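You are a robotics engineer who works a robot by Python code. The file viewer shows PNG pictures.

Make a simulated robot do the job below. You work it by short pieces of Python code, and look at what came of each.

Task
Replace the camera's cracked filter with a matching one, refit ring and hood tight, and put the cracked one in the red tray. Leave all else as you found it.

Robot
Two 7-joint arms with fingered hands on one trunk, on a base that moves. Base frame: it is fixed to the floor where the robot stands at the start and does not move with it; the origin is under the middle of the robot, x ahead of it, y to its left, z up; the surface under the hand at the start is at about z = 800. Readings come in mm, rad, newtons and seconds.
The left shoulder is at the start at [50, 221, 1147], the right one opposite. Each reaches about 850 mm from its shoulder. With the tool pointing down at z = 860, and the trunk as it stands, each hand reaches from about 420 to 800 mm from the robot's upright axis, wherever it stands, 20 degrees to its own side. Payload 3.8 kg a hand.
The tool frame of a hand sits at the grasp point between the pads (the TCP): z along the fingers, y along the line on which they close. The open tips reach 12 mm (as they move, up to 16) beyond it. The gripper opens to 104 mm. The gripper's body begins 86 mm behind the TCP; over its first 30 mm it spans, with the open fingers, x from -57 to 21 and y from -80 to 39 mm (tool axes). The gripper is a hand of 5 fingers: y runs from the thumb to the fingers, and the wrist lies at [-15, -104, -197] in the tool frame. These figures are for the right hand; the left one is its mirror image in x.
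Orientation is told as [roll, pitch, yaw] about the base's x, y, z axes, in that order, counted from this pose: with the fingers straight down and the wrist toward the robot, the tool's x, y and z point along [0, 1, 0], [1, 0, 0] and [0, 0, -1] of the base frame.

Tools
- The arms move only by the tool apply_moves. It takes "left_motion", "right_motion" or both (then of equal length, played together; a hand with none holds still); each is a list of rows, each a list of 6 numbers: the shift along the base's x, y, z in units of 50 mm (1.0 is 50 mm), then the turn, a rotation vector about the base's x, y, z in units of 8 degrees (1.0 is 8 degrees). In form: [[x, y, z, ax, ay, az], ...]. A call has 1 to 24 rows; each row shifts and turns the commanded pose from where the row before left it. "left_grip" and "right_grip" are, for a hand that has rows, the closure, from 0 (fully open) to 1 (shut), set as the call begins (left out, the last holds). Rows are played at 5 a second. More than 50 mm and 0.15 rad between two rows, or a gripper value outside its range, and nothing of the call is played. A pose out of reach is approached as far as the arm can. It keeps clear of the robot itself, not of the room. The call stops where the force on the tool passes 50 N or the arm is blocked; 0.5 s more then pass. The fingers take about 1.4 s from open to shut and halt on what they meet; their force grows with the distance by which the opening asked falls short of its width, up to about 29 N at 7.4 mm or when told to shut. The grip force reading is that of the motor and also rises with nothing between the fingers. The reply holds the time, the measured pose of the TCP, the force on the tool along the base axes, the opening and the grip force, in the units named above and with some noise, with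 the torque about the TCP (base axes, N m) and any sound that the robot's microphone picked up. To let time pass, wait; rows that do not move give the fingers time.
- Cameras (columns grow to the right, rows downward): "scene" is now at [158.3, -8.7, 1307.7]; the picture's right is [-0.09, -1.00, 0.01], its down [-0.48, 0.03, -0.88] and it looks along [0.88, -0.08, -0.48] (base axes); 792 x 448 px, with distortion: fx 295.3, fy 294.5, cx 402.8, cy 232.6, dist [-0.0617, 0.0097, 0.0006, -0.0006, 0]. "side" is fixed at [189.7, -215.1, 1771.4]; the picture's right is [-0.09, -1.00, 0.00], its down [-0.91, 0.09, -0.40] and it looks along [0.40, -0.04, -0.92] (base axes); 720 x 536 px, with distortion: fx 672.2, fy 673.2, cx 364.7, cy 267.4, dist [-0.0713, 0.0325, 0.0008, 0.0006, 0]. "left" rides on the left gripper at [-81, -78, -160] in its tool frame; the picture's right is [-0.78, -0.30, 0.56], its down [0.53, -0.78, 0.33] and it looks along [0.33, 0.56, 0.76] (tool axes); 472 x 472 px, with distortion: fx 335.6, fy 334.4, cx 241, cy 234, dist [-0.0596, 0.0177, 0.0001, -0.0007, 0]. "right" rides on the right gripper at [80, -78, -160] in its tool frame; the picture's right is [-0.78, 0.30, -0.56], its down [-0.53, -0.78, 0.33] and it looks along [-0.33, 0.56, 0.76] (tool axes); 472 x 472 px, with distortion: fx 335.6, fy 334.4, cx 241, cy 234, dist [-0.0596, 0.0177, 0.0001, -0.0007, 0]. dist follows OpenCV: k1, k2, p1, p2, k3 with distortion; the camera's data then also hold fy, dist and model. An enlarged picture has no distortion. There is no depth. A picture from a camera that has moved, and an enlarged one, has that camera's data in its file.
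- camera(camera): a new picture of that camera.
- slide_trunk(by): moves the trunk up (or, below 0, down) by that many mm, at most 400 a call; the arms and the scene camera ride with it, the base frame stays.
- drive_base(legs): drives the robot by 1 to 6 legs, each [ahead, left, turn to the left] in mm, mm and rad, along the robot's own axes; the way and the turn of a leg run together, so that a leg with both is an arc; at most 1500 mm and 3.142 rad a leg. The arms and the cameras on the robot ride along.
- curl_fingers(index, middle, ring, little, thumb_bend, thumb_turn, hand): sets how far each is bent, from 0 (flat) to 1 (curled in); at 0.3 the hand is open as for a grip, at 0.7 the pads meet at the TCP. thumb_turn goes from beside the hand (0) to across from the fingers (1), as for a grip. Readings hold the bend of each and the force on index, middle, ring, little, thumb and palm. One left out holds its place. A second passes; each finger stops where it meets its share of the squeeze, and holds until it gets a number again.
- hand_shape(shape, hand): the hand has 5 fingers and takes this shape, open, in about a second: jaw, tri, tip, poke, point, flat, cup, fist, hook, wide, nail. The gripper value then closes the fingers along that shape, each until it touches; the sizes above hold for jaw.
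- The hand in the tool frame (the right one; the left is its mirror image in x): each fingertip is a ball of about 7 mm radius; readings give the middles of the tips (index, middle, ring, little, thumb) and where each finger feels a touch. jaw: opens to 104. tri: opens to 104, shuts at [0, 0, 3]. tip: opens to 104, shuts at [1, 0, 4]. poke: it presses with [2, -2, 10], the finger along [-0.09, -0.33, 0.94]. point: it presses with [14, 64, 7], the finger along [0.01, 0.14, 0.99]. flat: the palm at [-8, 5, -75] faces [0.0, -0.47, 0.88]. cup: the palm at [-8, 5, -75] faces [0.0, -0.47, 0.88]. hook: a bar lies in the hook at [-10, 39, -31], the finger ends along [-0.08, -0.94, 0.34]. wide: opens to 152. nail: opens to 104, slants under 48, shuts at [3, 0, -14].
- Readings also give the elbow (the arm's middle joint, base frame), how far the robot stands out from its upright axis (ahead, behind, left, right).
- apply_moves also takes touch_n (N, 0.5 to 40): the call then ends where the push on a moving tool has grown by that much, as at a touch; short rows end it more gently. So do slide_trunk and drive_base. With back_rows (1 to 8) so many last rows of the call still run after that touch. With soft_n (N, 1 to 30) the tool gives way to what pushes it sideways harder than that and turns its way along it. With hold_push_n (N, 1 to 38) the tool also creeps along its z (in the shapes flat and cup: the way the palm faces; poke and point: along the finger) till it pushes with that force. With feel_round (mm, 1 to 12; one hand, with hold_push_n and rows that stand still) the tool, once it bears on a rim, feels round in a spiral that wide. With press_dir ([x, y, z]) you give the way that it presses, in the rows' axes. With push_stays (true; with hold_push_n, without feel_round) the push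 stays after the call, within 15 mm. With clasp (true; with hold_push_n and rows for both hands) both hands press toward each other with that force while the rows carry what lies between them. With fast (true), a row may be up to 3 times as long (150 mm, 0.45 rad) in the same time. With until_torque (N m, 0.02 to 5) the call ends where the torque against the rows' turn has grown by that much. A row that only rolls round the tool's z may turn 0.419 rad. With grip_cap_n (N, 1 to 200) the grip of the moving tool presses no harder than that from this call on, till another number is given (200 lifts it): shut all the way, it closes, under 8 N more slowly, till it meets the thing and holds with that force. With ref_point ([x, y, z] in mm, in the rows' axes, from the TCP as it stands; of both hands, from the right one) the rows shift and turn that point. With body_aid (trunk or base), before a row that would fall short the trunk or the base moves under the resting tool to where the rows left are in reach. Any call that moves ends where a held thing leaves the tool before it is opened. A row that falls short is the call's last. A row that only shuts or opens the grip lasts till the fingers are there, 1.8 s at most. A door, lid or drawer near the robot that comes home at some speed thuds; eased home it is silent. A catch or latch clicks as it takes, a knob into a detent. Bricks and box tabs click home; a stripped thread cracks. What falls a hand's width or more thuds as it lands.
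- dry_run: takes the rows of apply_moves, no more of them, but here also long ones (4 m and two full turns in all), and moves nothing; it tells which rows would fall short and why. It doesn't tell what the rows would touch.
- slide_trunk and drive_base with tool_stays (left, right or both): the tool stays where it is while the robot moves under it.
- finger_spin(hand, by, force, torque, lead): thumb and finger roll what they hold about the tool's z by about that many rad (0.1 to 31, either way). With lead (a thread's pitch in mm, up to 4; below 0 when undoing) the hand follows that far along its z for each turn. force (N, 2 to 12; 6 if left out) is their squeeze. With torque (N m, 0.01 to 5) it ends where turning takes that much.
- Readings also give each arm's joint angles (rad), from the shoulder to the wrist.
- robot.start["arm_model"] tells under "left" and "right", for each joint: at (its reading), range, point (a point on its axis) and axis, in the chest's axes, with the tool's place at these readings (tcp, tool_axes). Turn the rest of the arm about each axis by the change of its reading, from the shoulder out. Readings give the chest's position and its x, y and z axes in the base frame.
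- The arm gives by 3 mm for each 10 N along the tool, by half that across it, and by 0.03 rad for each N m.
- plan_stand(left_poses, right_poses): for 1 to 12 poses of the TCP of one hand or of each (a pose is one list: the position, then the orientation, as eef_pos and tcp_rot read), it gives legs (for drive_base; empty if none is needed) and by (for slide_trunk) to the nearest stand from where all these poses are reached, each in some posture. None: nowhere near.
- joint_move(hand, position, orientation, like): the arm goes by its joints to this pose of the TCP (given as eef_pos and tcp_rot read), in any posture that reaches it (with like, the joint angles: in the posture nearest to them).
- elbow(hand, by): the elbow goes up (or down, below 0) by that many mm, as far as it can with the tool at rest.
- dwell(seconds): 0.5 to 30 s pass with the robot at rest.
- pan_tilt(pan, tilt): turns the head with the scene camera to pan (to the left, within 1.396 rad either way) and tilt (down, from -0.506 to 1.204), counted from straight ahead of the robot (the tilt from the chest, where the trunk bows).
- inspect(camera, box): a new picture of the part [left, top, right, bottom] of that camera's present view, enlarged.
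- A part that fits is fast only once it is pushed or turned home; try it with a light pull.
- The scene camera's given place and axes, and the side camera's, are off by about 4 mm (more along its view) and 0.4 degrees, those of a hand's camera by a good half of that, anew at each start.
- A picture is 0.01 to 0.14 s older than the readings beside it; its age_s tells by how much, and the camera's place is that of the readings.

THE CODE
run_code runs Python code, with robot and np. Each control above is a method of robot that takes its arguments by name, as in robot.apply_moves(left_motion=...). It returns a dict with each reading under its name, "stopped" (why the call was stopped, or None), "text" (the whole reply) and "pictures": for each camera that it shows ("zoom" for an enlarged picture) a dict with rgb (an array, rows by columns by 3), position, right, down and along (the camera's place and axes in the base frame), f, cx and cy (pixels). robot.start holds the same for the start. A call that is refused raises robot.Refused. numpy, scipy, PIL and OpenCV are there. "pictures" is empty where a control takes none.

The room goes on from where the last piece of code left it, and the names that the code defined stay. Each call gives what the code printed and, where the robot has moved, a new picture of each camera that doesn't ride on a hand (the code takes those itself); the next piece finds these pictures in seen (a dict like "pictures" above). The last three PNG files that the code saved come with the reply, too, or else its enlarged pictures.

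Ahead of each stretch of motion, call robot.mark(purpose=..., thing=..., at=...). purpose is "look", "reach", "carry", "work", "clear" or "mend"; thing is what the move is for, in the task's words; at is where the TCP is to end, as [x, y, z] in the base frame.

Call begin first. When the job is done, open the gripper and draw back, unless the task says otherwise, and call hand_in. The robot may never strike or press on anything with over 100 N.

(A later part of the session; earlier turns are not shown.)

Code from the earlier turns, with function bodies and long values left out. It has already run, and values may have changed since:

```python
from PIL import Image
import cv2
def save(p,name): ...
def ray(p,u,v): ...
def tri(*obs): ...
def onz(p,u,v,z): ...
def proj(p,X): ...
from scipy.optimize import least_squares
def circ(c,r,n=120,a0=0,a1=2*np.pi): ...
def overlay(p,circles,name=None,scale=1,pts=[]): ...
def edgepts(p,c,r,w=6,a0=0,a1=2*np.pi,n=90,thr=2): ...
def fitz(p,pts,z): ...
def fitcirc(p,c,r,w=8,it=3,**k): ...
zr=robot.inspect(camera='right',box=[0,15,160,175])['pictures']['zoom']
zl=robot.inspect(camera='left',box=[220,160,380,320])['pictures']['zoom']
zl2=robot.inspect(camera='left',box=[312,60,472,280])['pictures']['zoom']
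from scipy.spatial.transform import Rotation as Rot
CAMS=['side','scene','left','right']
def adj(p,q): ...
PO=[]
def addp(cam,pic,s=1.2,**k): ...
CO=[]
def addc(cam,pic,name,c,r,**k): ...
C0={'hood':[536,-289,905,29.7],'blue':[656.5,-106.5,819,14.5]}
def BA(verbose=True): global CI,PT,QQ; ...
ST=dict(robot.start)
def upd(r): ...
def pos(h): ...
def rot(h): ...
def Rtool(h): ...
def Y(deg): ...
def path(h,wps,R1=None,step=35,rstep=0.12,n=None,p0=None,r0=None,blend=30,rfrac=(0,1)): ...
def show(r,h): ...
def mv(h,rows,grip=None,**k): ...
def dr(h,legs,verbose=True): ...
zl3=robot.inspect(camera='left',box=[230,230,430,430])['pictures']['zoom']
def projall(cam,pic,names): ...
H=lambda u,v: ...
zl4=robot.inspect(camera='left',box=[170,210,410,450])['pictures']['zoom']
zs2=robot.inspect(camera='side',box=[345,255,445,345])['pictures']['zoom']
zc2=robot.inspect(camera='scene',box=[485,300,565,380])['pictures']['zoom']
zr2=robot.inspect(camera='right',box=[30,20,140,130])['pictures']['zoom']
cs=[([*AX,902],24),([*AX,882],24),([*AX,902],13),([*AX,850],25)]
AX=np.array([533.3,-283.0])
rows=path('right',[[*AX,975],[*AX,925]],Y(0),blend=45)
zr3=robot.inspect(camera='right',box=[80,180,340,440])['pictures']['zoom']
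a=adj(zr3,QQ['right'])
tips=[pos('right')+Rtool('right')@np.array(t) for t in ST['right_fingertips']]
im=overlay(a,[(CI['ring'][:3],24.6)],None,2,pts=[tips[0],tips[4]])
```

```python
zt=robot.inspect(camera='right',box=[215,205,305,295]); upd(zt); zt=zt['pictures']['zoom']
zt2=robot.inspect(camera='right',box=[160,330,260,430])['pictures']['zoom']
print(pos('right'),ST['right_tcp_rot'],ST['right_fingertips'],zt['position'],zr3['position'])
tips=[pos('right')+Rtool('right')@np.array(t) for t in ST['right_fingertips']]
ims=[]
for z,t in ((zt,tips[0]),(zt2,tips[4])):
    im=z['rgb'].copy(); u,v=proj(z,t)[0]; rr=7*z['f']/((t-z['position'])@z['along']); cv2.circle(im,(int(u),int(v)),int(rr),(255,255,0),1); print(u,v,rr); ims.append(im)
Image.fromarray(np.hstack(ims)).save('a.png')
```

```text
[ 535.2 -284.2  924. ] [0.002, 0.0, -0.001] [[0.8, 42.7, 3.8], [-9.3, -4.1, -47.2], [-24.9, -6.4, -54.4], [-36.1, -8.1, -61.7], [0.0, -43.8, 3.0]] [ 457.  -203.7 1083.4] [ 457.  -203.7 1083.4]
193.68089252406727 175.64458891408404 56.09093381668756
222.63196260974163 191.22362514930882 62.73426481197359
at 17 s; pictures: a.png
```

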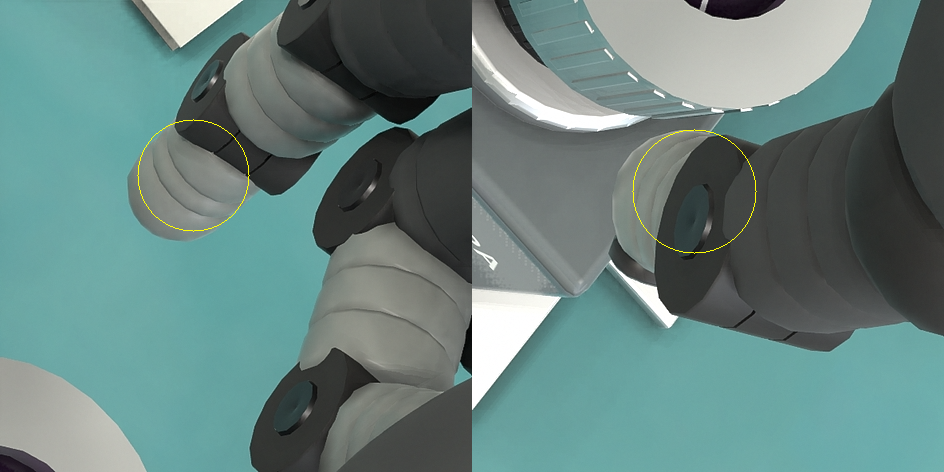

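```python
GR={} # id(pic)->(group,tcp)
def grp(name,tcp,*pics):
    for p in pics: GR[id(p)]=(name,np.array(tcp,float))
grp('R0',robot.start['right_eef_pos'],zr,zr2); grp('L0',robot.start['left_eef_pos'],zl,zl2); grp('L1',[535.4,-284.3,945.2],zl3); grp('R1',pos('right'),zr3)
grp('S1',zc2['position'],zc2)
TO=[('right',zt,tips[0],183,185,7.),('right',zt2,tips[4],204,199,8.)]
def gadj(a,e,tcp):
    R=Rot.from_rotvec(e[3:]).as_matrix(); o=dict(a)
    o['position']=tcp+R@(a['position']-tcp)+e[:3]
    for k in('right','down','along'): o[k]=R@a[k]
    return o
def BA2(verbose=True):
    names=sorted({o[2] for o in PO}); cn=sorted({o[2] for o in CO}); gs=sorted({g for g,_ in GR.values()})
    X0=[tri(*[(o[1],o[3],o[4]) for o in PO if o[2]==n])[0] for n in names]
    x0=np.concatenate([np.zeros(24+6*len(gs)),np.ravel(X0),np.ravel([C0[n] for n in cn])]); i1=24+6*len(gs); i2=i1+3*len(names)
    def f(x):
        Q=x[:24].reshape(4,6); E=x[24:i1].reshape(-1,6); X=x[i1:i2].reshape(-1,3); C=x[i2:].reshape(-1,4)
        res=[(E/np.array([.8,.8,.8,.003,.003,.003])).ravel()]
        for i,c in enumerate(CAMS):
            s=np.array([2.5,2.5,5,.005,.005,.005])*(1 if i<2 else .55); res.append(Q[i]/s)
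        cache={}
        def A(cam,pic):
            if id(pic) not in cache:
                a=adj(pic,Q[CAMS.index(cam)])
                if id(pic) in GR: g,t=GR[id(pic)]; a=gadj(a,E[gs.index(g)],t)
                cache[id(pic)]=a
            return cache[id(pic)]
        for cam,pic,T,u,v,s in TO: res.append((proj(adj(pic,Q[CAMS.index(cam)]),T)[0]-[u,v])/s)
        for cam,pic,n,u,v,s in PO:
            res.append((proj(A(cam,pic),X[names.index(n)])[0]-[u,v])/s)
        for cam,pic,n,pts in CO:
            a=A(cam,pic); c=C[cn.index(n)]
            d=a['along']+np.outer((pts[:,0]-a['cx'])/a['f'],a['right'])+np.outer((pts[:,1]-a['cy'])/a['f'],a['down'])
            Yy=a['position']+d*((c[2]-a['position'][2])/d[:,2])[:,None]
            res.append((np.linalg.norm(Yy[:,:2]-c[:2],axis=1)-c[3])/0.2*np.sqrt(6/len(pts)))
        return np.concatenate(res)
    s=least_squares(f,x0,x_scale='jac')
    x=s.x; cov=np.linalg.inv(s.jac.T@s.jac); sd=np.sqrt(np.diag(cov))
    global QQ,PT,CI,EE
    QQ=dict(zip(CAMS,x[:24].reshape(4,6))); EE=dict(zip(gs,x[24:i1].reshape(-1,6))); PT=dict(zip(names,x[i1:i2].reshape(-1,3))); CI=dict(zip(cn,x[i2:].reshape(-1,4)))
    if verbose:
        print('cost',s.cost)
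        for c in CAMS: print(c,QQ[c][:3].round(1),np.degrees(QQ[c][3:]).round(2))
        for g in gs: print(g,EE[g][:3].round(1),np.degrees(EE[g][3:]).round(2))
        print({n:PT[n].round(1).tolist() for n in ('FL','FR','tRF','tLF','cBR','cFR')})
        for n,s_ in zip(cn,sd[i2:].reshape(-1,4)): print(n,CI[n].round(2),s_.round(2))
BA2()
a=adj(zr3,QQ['right'])
for z in (900,902,904): print(fitcirc(a,[*AX,z],24.6,w=10))
```

```text
cost 37.29891245348226
side [-0.5  0.4  3.7] [-0.11 -0.2   0.16]
scene [ 1.1 -0.  -5.1] [ 0.16 -0.21  0.01]
left [ 1.3  0.7 -1.3] [-0.    0.12 -0.  ]
right [ 1.3 -1.6 -0.6] [-0.04  0.04  0.05]
L0 [-0.7 -0.2 -0.2] [ 0.03  0.07 -0.12]
L1 [ 0.2 -0.3 -0.1] [-0.1   0.03  0.07]
R0 [-0.1  0.2  0.3] [-0.02  0.06 -0.01]
R1 [ 0.7  0.4 -0. ] [ 0.04  0.02 -0.12]
S1 [ 0.1 -0.  -0. ] [0.   0.02 0.01]
{'FL': [502.1, -220.1, 806.2], 'FR': [467.2, -313.5, 805.8], 'tRF': [494.6, -347.3, 803.6], 'tLF': [545.2, -213.2, 803.4], 'cBR': [666.5, -154.5, 806.7], 'cFR': [587.6, -124.9, 806.2]}
blue [ 651.23 -103.78  825.8    14.36] [1.76 1.01 2.37 0.08]
hood [ 530.56 -284.15  913.66   29.41] [1.09 0.81 1.62 0.11]
ring [ 530.68 -284.28  904.79   24.48] [1.08 0.82 1.62 0.1 ]
(array([ 531.81, -286.91,  900.  ]), np.float64(25.12), np.float64(0.09), 83)
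(array([ 531.02, -286.01,  902.  ]), np.float64(24.85), np.float64(0.08), 82)
(array([ 530.22, -285.11,  904.  ]), np.float64(24.58), np.float64(0.09), 83)
at 17 s; pictures: none, as the robot has not moved
```

```python
AX=np.array([530.5,-284.5]); RT=904.8
r=mv('right',path('right',[[*AX,898]],n=3))
zr4=robot.inspect(camera='right',box=[100,170,360,430])['pictures']['zoom']
a=adj(zr4,QQ['right']); print(fitcirc(a,[*AX,RT],24.5,w=6),fitcirc(a,[*AX,RT],13.4,w=5))
overlay(a,[([*AX,RT],24.5),([*AX,RT-21],24.5),([*AX,RT],13.4)],'a.png',2);
```

```text
t 17.8 stopped None
right {'eef_pos': [530.2, -283.4, 898.2], 'tcp_rot': [0.001, 0.0, -0.001], 'contact_force': [1.0, 0.8, -0.1], 'wrist_torque': [0.0, 0.01, 0.04], 'opening': 70.8, 'finger_force': 0.1, 'shape': 'tip', 'bend': [0.42, 0.93, 0.95, 0.96, 0.42, 1.0], 'finger forces': [0.0, 0.0, 0.0, 0.0, 0.0, 0.0], 'fingertips': [[0.8, 42.7, 3.8], [-9.3, -4.1, -47.2], [-24.9, -6.4, -54.4], [-36.1, -8.1, -61.7], [0.0, -43.8, 3.0]], 'joint angles': [-0.52, 2.285, 0.279, 2.0, 1.14, -0.524, 1.272]}
["right joints allow a turn about the tool's z of: [1.92, -0.175]"]
(array([ 529.8 , -283.03,  904.8 ]), np.float64(24.34), np.float64(0.2), 68) (array([ 529.91, -283.05,  904.8 ]), np.float64(13.25), np.float64(0.08), 90)
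at 18 s; pictures: scene, side, a.png
```

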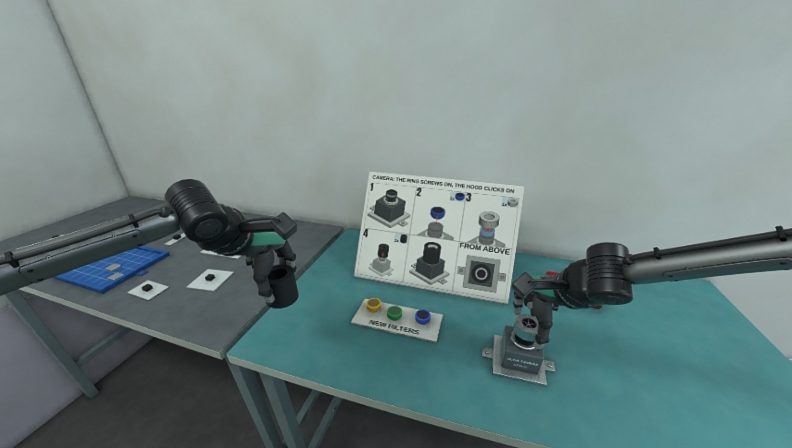

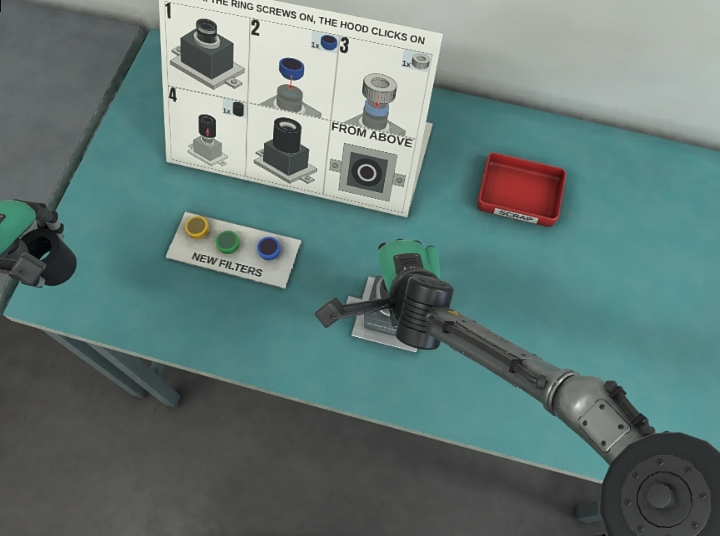

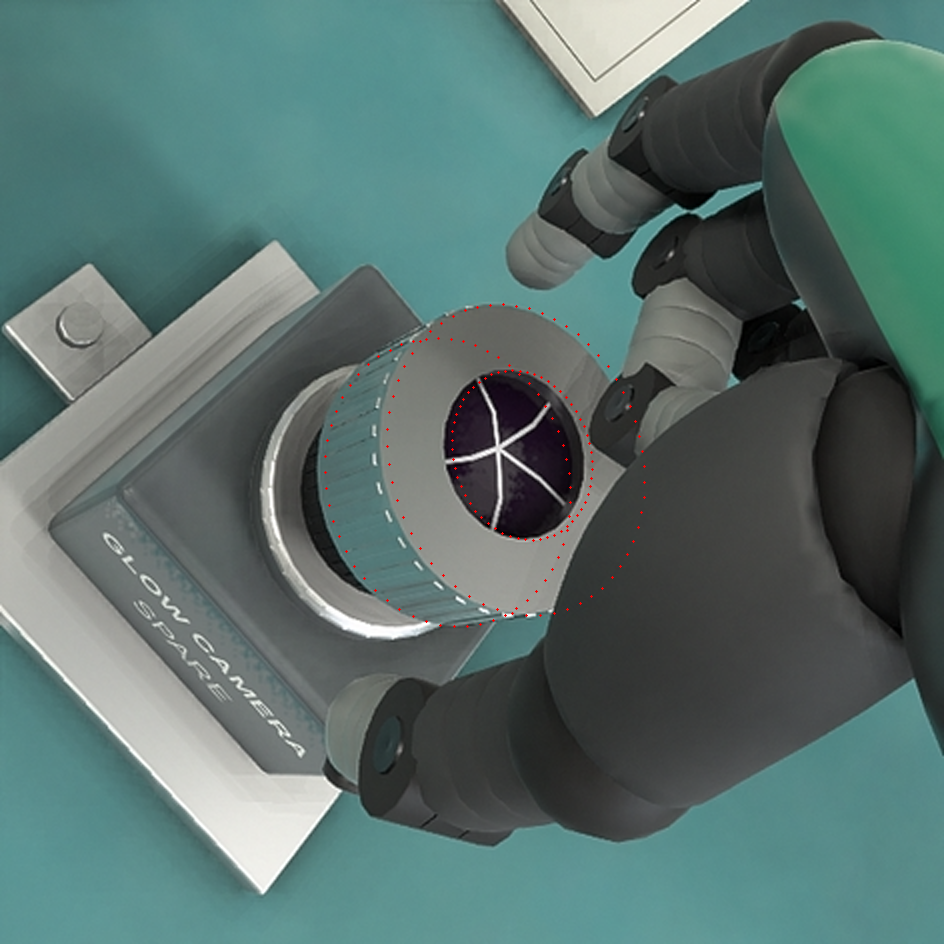

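```python
robot.mark(purpose='work',thing='ring',at=[*AX,902])
r=show(robot.finger_spin(hand='right',by=-6.28,force=10,lead=-1.5),'right')
def ringlook(name='a.png',zg=RT):
    z=robot.inspect(camera='right',box=[100,170,360,430])['pictures']['zoom']
    a=adj(z,QQ['right']); overlay(a,[([*AX,zg],24.5),([*AX,zg],13.4)],name,2)
    return z
zr5=ringlook()
zc3=robot.inspect(camera='scene',box=[485,295,565,375])['pictures']['zoom']; overlay(adj(zc3,QQ['scene']),[([*AX,RT],24.5),([*AX,RT-21],24.5)],'b.png');
```

```text
t 88.8 stopped None
right {'eef_pos': [531.0, -285.4, 900.3], 'tcp_rot': [-0.011, -0.003, -0.165], 'contact_force': [0.2, -0.1, -0.7], 'mean force': [0.39, -0.14, -0.38], 'wrist_torque': [0.01, -0.02, 0.02], 'opening': 56.0, 'finger_force': 0.1, 'shape': 'tip', 'bend': [0.48, 0.93, 0.95, 0.96, 0.49, 1.0], 'finger forces': [0.0, 0.0, 0.1, 0.0, 0.1, 0.1], 'fingertips': [[0.0, 34.9, 3.6], [-9.3, -4.1, -47.2], [-24.4, -7.1, -56.1], [-36.1, -8.1, -61.7], [-0.1, -35.4, 2.6]], 'joint angles': [-0.625, 2.19, 0.454, 2.018, 1.059, -0.77, 1.4]}
['fingers rolled: -6.126', 'strokes: 7']
at 89 s; pictures: scene, side, a.png, b.png
```

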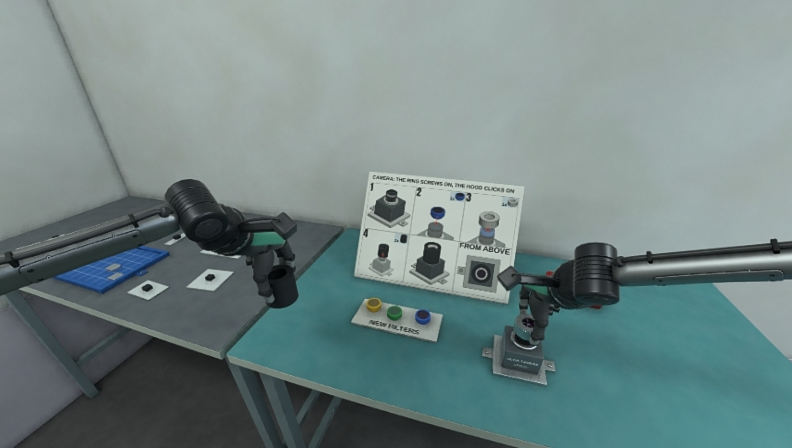

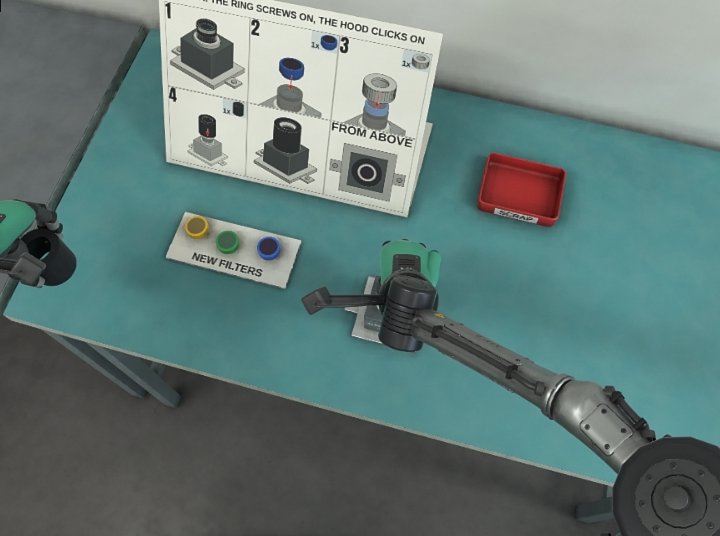

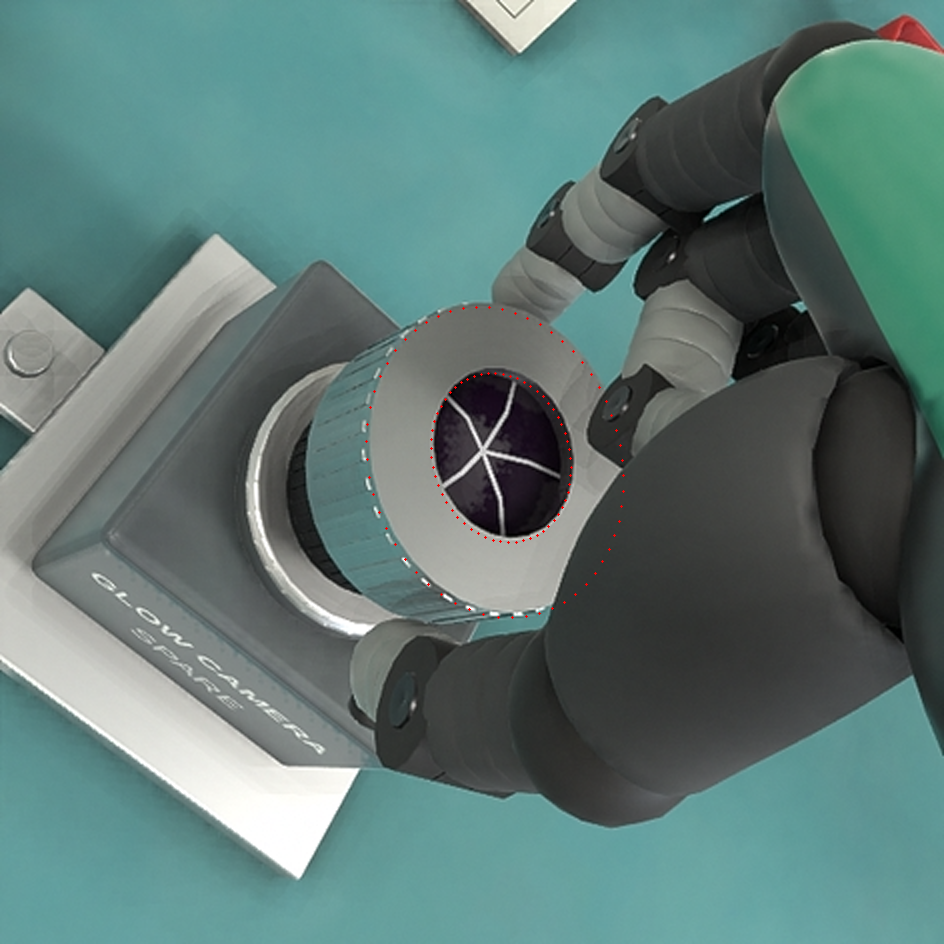

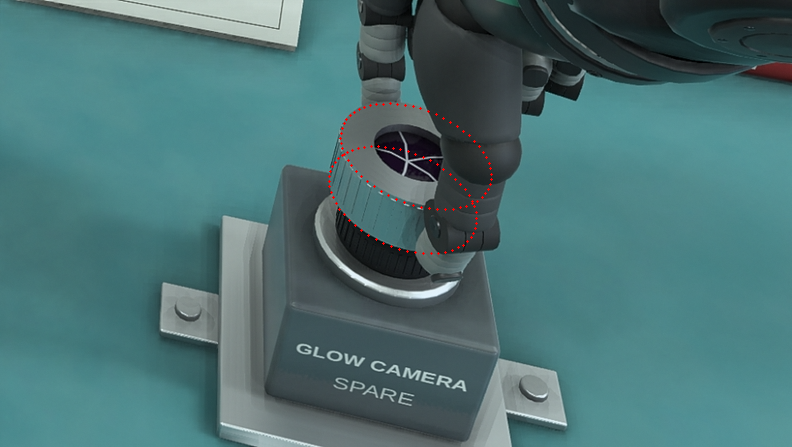

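```python
zc3b=robot.inspect(camera='scene',box=[485,300,565,380])['pictures']['zoom']
print(zc3b['position'],zc2['position'],zc3b['along'],zc2['along'])
def shift(a,b,box):
    x0,y0,x1,y1=box
    A=cv2.cvtColor(a,cv2.COLOR_RGB2GRAY).astype(np.float32);B=cv2.cvtColor(b,cv2.COLOR_RGB2GRAY).astype(np.float32)
    g=lambda I:np.hypot(cv2.Sobel(cv2.GaussianBlur(I,(0,0),1),-1,1,0),cv2.Sobel(cv2.GaussianBlur(I,(0,0),1),-1,0,1))
    A,B=g(A),g(B); m=20
    res=cv2.matchTemplate(B[y0-m:y1+m,x0-m:x1+m],A[y0:y1,x0:x1],cv2.TM_CCOEFF_NORMED)
    res=cv2.resize(res,None,fx=10,fy=10,interpolation=cv2.INTER_CUBIC); j,i=np.unravel_index(res.argmax(),res.shape)
    return round((i+.5)/10-.5-m,2),round((j+.5)/10-.5-m,2),round(float(res.max()),2)
print('body',shift(zc2['rgb'],zc3b['rgb'],(150,240,580,420)))
print('ring',shift(zc2['rgb'],zc3b['rgb'],(320,80,420,200)))
print(proj(zc2,[[*AX,904],[*AX,905]]))
Image.fromarray(np.hstack([cv2.resize(z['rgb'][50:290,290:510],None,fx=3,fy=3,interpolation=cv2.INTER_CUBIC) for z in (zc2,zc3b)])).save('a.png')
```

```text
[ 158.5   -8.5 1307.5] [ 158.9   -8.5 1306.2] [ 0.8751 -0.0847 -0.4765] [ 0.8745 -0.0847 -0.4776]
body (np.float64(-0.85), np.float64(3.75), 0.98)
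ring (np.float64(-0.55), np.float64(2.55), 0.61)
[[416.22632024 123.67590941]
 [416.86785927 121.56377753]]
at 89 s; pictures: a.png
```

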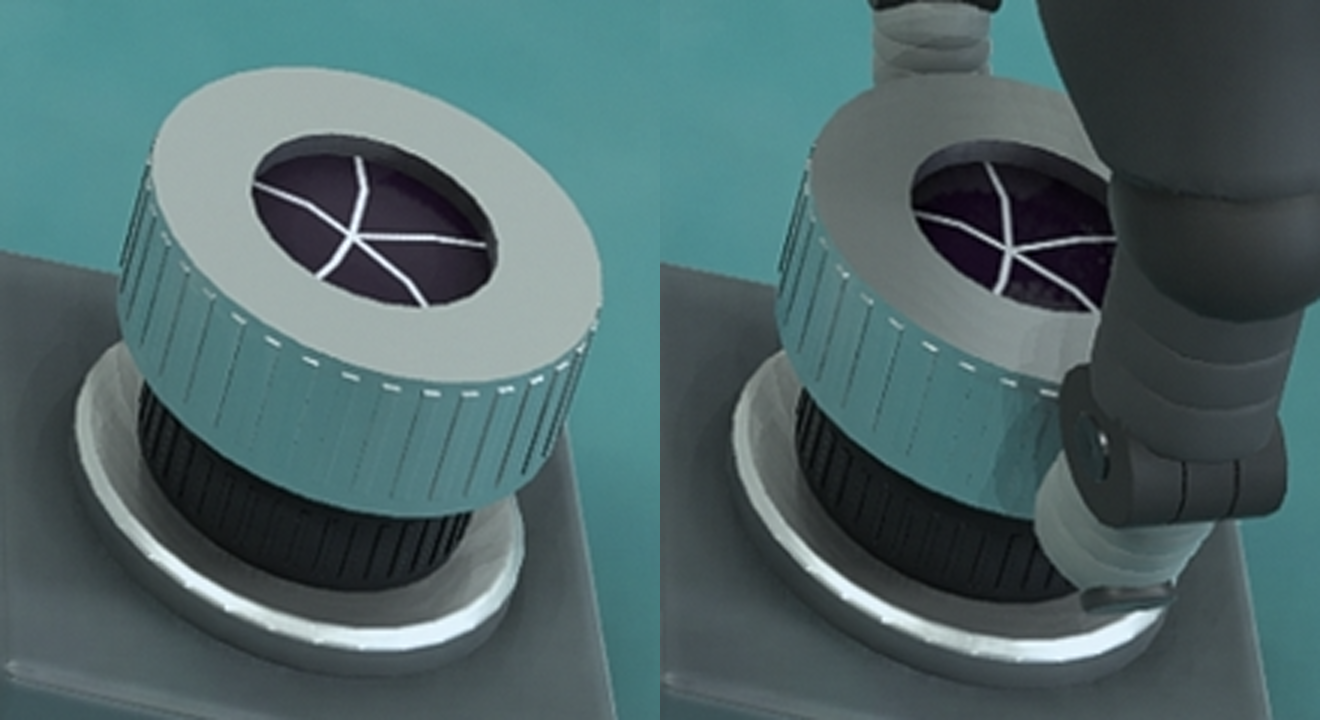

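```python
for sgn in (1,-1):
    print(sgn,robot.dry_run(right_motion=[[0,0,0,0,0,sgn*1.25]]*16)['text'].split('\n')[0])
```

```text
1 right hand would fall short: row 16 (row 16: joint 1, 2 at its end (1 is at the shoulder); short by 2.0 mm and 0.175 rad; another posture of the arm reaches the last pose; with body_aid the robot looks for a place from which the rows are in reach)
-1 right hand would fall short: row 11, 12, 13, 14, 15, 16 (row 11: joint 1, 2 at its end (1 is at the shoulder); short by 2.0 mm and 0.07 rad; another posture of the arm reaches the last pose; with body_aid the robot looks for a place from which the rows are in reach)
at 89 s; pictures: scene, side
```

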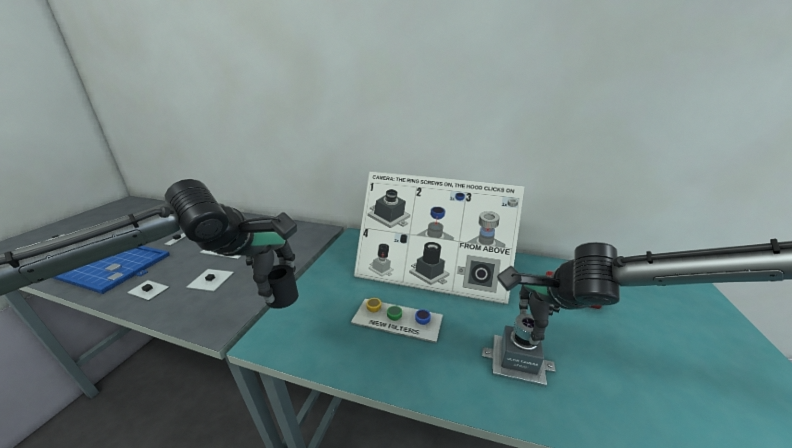

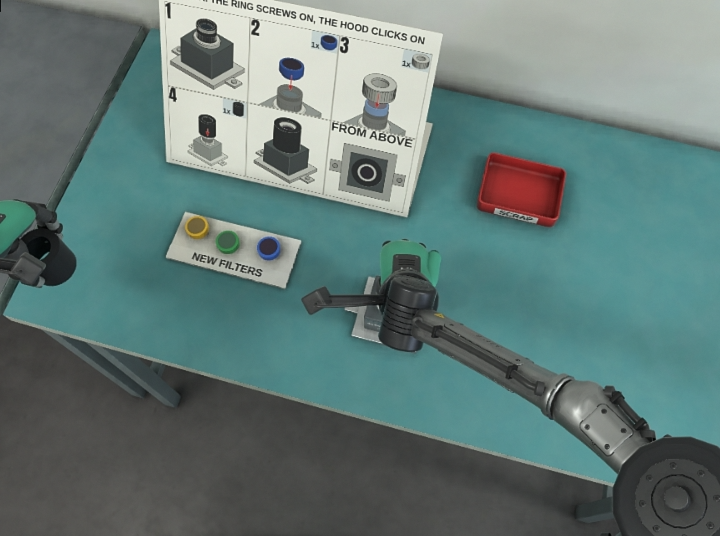

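```python
def turnrows(deg,dxyz=(0,0,0),rate=0.26):
    n=int(np.ceil(abs(np.radians(deg))/rate+1))
    w=np.minimum(1,np.minimum(np.arange(1,n+1),np.arange(n,0,-1))/2.); w=w/w.sum()
    return [[dxyz[0]*k/50,dxyz[1]*k/50,dxyz[2]*k/50,0,0,float(deg*k/8)] for k in w]
def brief(r,h='right'):
    upd(r); ex=[l for l in r['text'].split('\n') if not l.startswith(('left_','right_','t:','trunk travel','robot x','stands out','chest','head pan'))]
    print(r['t'],r['stopped'],r[h+'_eef_pos'],r[h+'_tcp_rot'],'F',r[h+'_contact_force'],r.get(h+'_mean force'),'T',r[h+'_wrist_torque'],'open',r[h+'_opening'],r[h+'_finger forces'],[r[h+'_fingertips'][i] for i in (0,4)],ex)
    return r
Z=[[0.]*6]
robot.mark(purpose='work',thing='ring',at=[*AX,901])
brief(robot.apply_moves(right_motion=Z,right_grip=1.0,grip_cap_n=15))
r=brief(robot.apply_moves(right_motion=turnrows(125,(0,0,1.5))+Z*2))
print(ST['right_joint angles'])
zr5=ringlook()
zc4=robot.inspect(camera='scene',box=[485,300,565,380])['pictures']['zoom']; save(zc4,'b.png')
```

```text
90.9 None [531.0, -285.2, 900.0] [-0.011, -0.003, -0.165] F [0.6, 0.3, 0.2] [0.24, 0.18, -0.06] T [-0.02, 0.02, -0.03] open 40.9 [14.0, 0.0, 0.0, 0.0, 14.0, 0.1] [[0.2, 27.1, 4.3], [0.4, -29.1, 3.5]] ["right joints allow a turn about the tool's z of: [1.745, -0.349]"]
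93.5 None [530.2, -283.7, 901.3] [-0.016, -0.007, 2.018] F [2.1, 2.2, -4.0] [0.68, 1.38, -3.3] T [0.0, -0.03, 0.01] open 40.5 [14.9, 0.0, 0.0, 0.1, 13.2, 0.0] [[1.4, 26.7, 4.3], [-0.6, -28.5, 3.7]] ["right joints allow a turn about the tool's z of: [1.571, -0.349]"]
[-1.183, 2.349, 0.956, 1.108, 2.573, -1.461, -1.951]
at 94 s; pictures: scene, side, a.png, b.png
```

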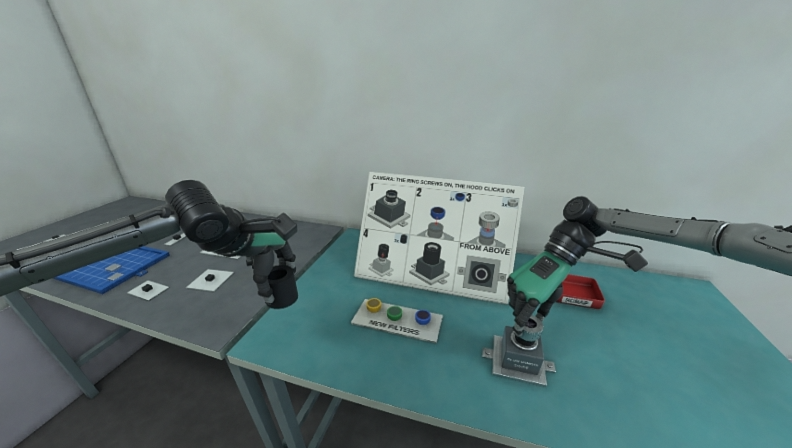

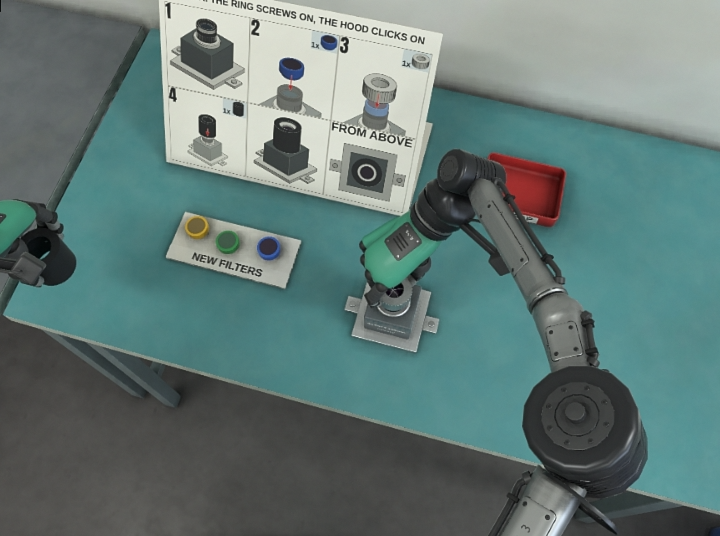

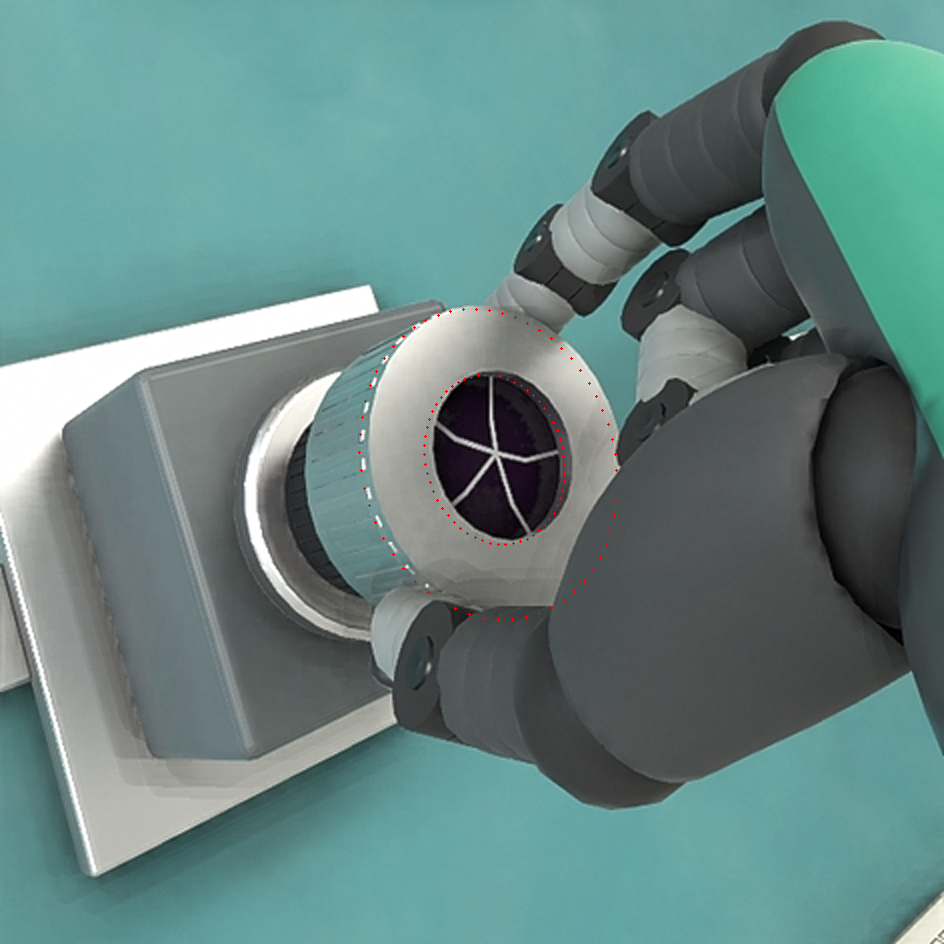

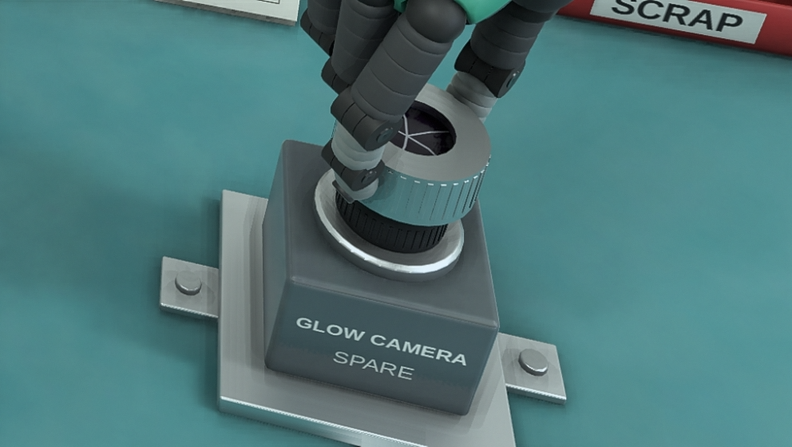

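```python
def yawdeg(h='right'): return np.degrees(ST[h+'_tcp_rot'][2])
def swing(to,p,rate=0.3,level=True):
    d=to-yawdeg(); rows=turnrows(d,np.array(p)-pos('right'),rate)
    if level:
        # take out the small tilt in the last rows
        tilt=(Y(to)*(Y(d)*rot('right')).inv()).as_rotvec()
        rows[-1][3]+=float(tilt[0]/np.radians(8)); rows[-1][4]+=float(tilt[1]/np.radians(8))
    return rows
def ringrise():
    z=robot.inspect(camera='scene',box=[485,300,565,380])['pictures']['zoom']
    b=shift(zc2['rgb'],z['rgb'],(150,280,580,420)); out=[]
    for box in ((320,80,400,200),(420,130,500,225),(370,80,470,160)):
        s=shift(zc2['rgb'],z['rgb'],box); out.append((round((b[1]-s[1])/2.11,2),s[2]))
    print('rise',out); return z
ringrise()
rows=Z+swing(-60,[530.4,-284.2,900.0])
print(robot.dry_run(right_motion=rows)['text'].split('\n')[0])
brief(robot.apply_moves(right_motion=rows,right_grip=0.38))
r=brief(robot.apply_moves(right_motion=Z+turnrows(170,(0,0,1.8))+Z*2,right_grip=1.0))
print(ST['right_joint angles'])
save(ringrise(),'b.png'); zr5=ringlook()
```

```text
rise [(np.float64(-4.55), 0.23), (np.float64(1.14), 0.77), (np.float64(1.18), 0.55)]
every row is in reach
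99.0 None [530.5, -283.8, 901.0] [0.0, 0.002, -1.052] F [-0.8, -0.1, -0.3] None T [-0.01, 0.01, 0.03] open 65.4 [0.0, 0.1, 0.0, 0.1, 0.0, 0.0] [[0.1, 38.9, 4.3], [-0.4, -40.5, 2.6]] ["right joints allow a turn about the tool's z of: [0.873, -1.396]"]
103.6 None [528.2, -284.5, 901.8] [0.003, -0.003, 1.911] F [-2.3, 1.1, 0.2] [-2.83, 1.56, -0.82] T [0.02, 0.01, -0.07] open 39.6 [15.9, 0.0, 0.1, 0.0, 14.1, 0.0] [[-0.7, 27.6, 3.7], [-1.8, -29.1, 3.6]] ["right joints allow a turn about the tool's z of: [1.396, -0.349]"]
[-1.171, 2.325, 0.944, 1.14, 2.58, -1.401, -1.861]
rise [(np.float64(-1.8), 0.26), (np.float64(1.28), 0.81), (np.float64(1.33), 0.58)]
at 104 s; pictures: scene, side, b.png, a.png
```

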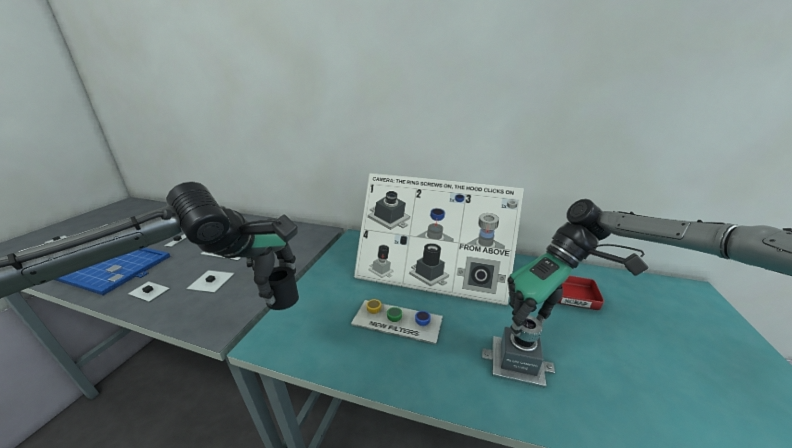

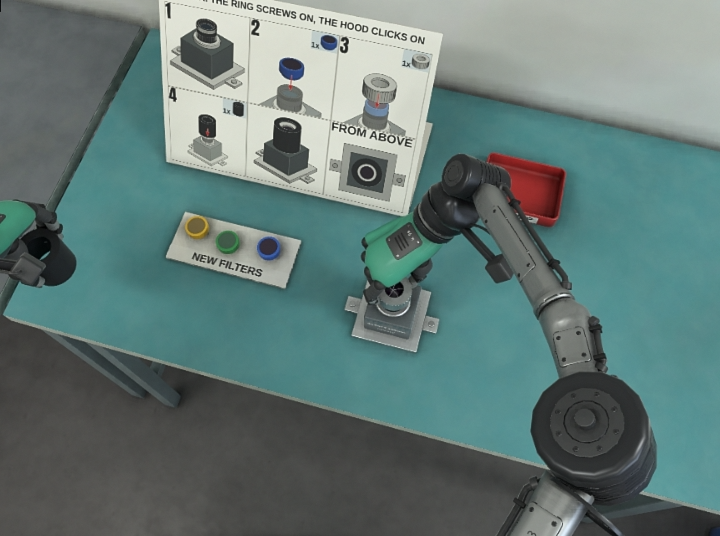

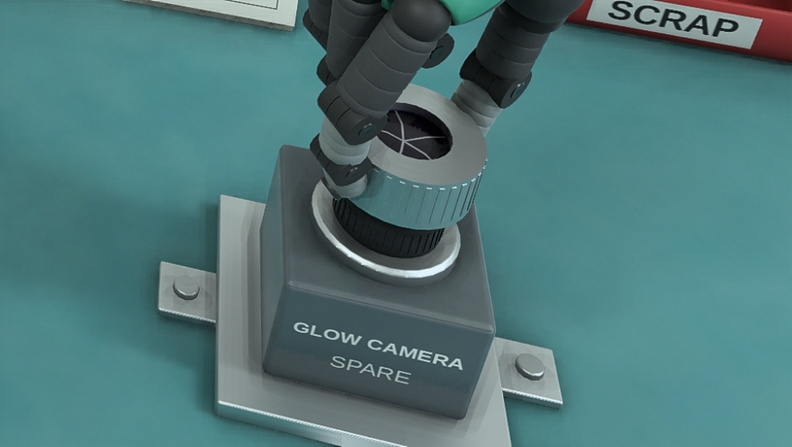

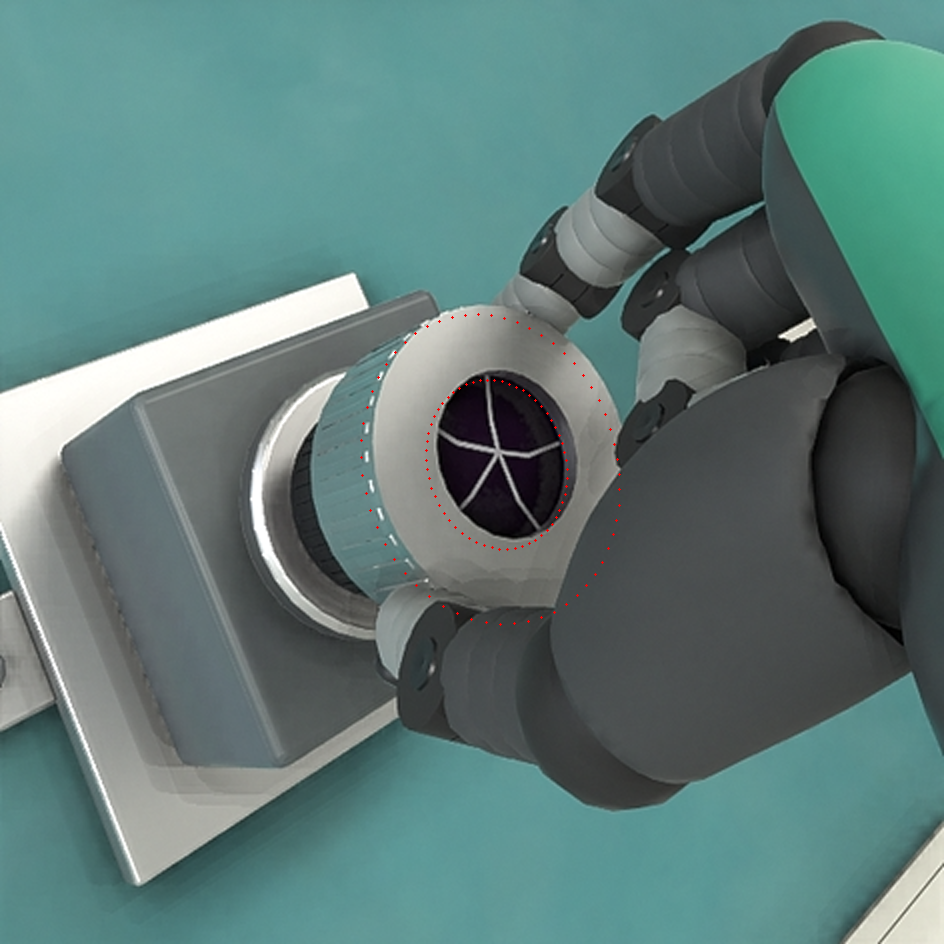

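```python
r=brief(robot.apply_moves(right_motion=[[0,0,.02,0,0,0]]*3+Z*2,touch_n=5))
save(ringrise(),'b.png')
```

```text
105.1 stopped in row 5 (right hand): the force on the tool changed by as much as was asked; the commanded pose now lies on the row's line, as far along as the tool got [528.5, -284.1, 902.0] [0.004, 0.0, 1.913] F [-2.4, 0.7, -0.8] [-3.08, 2.43, -5.0] T [0.0, 0.01, 0.04] open 39.2 [15.2, 0.1, 0.0, 0.1, 13.9, 0.0] [[-0.7, 27.6, 3.7], [-0.8, -29.3, 3.7]] ["right joints allow a turn about the tool's z of: [1.396, -0.349]", "stopped in row 5 (right hand): the force on the tool changed by as much as was asked; the commanded pose now lies on the row's line, as far along as the tool got"]
rise [(np.float64(-1.33), 0.27), (np.float64(1.33), 0.81), (np.float64(1.33), 0.58)]
at 105 s; pictures: scene, side, b.png
```

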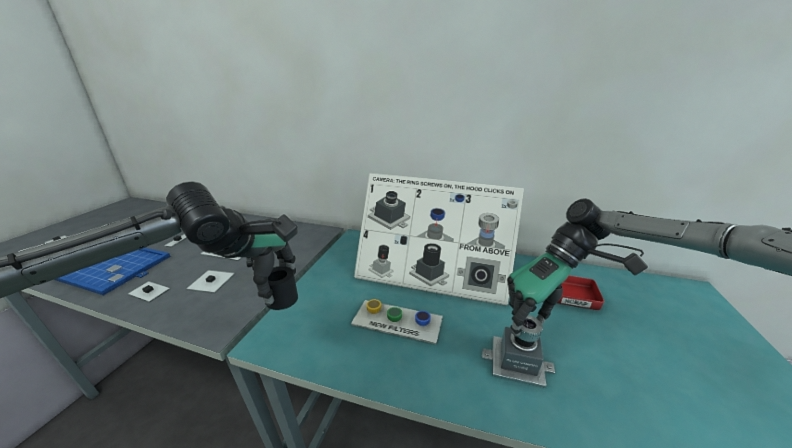

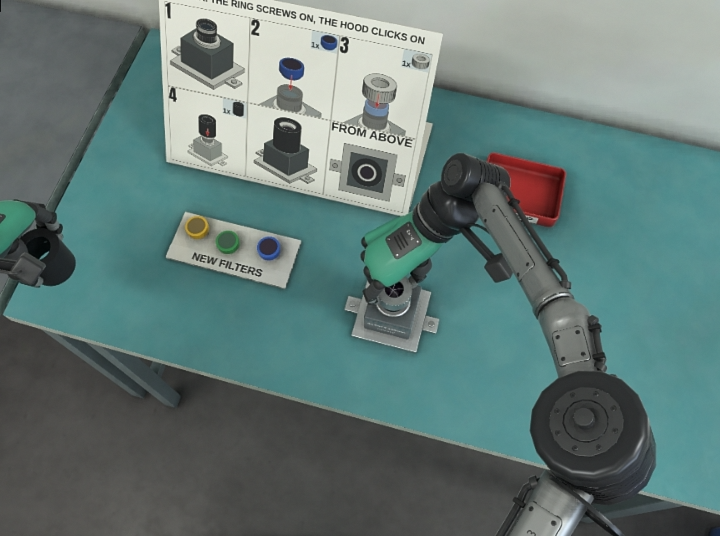

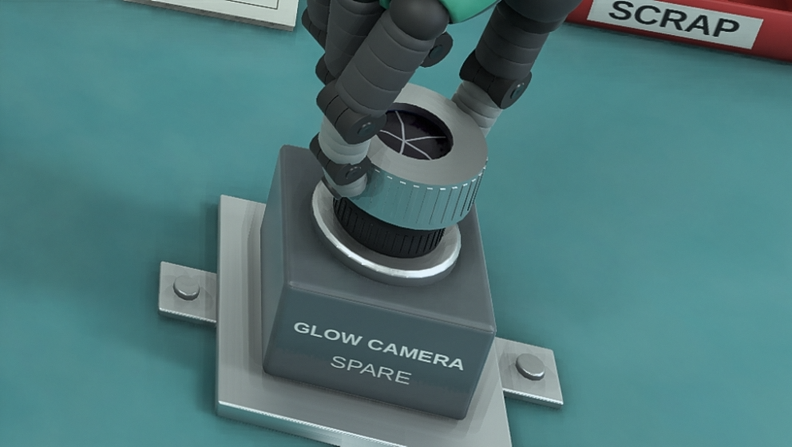

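```python
TURN=6.126+np.radians(125+170)
def unstroke(z):
    global TURN
    brief(robot.apply_moves(right_motion=Z+swing(-62,[530.0,-284.2,z]),right_grip=0.38))
    r=brief(robot.apply_moves(right_motion=Z+turnrows(167,(0,0,3.6))+Z*2,right_grip=1.0)); TURN+=np.radians(167)
    return r
for i in range(2):
    r=unstroke(899.8+.35*i); z=ringrise(); print('turns',TURN/2/np.pi)
    if r['stopped'] or r['right_mean force'][2]>-2.2: break
save(z,'b.png'); zr5=ringlook()
```

```text
110.0 None [531.6, -282.8, 900.3] [0.004, 0.002, -1.085] F [0.9, 0.5, 0.0] None T [0.02, 0.02, -0.01] open 67.0 [0.1, 0.0, 0.1, 0.0, 0.0, 0.0] [[-0.3, 38.9, 4.5], [0.6, -40.6, 3.0]] ["right joints allow a turn about the tool's z of: [0.873, -1.396]"]
114.6 None [529.4, -284.1, 900.8] [-0.002, -0.004, 1.834] F [-6.2, 4.1, -1.2] [-5.91, 3.32, -1.66] T [0.04, 0.02, -0.02] open 41.1 [16.8, 0.0, 0.0, 0.1, 12.3, 0.1] [[1.7, 28.0, 3.7], [0.9, -28.6, 3.7]] ["right joints allow a turn about the tool's z of: [1.396, -0.524]"]
rise [(np.float64(-0.38), 0.28), (np.float64(1.75), 0.74), (np.float64(1.71), 0.61)]
turns 2.2583165147142843
at 115 s; pictures: scene, side, b.png, a.png
```

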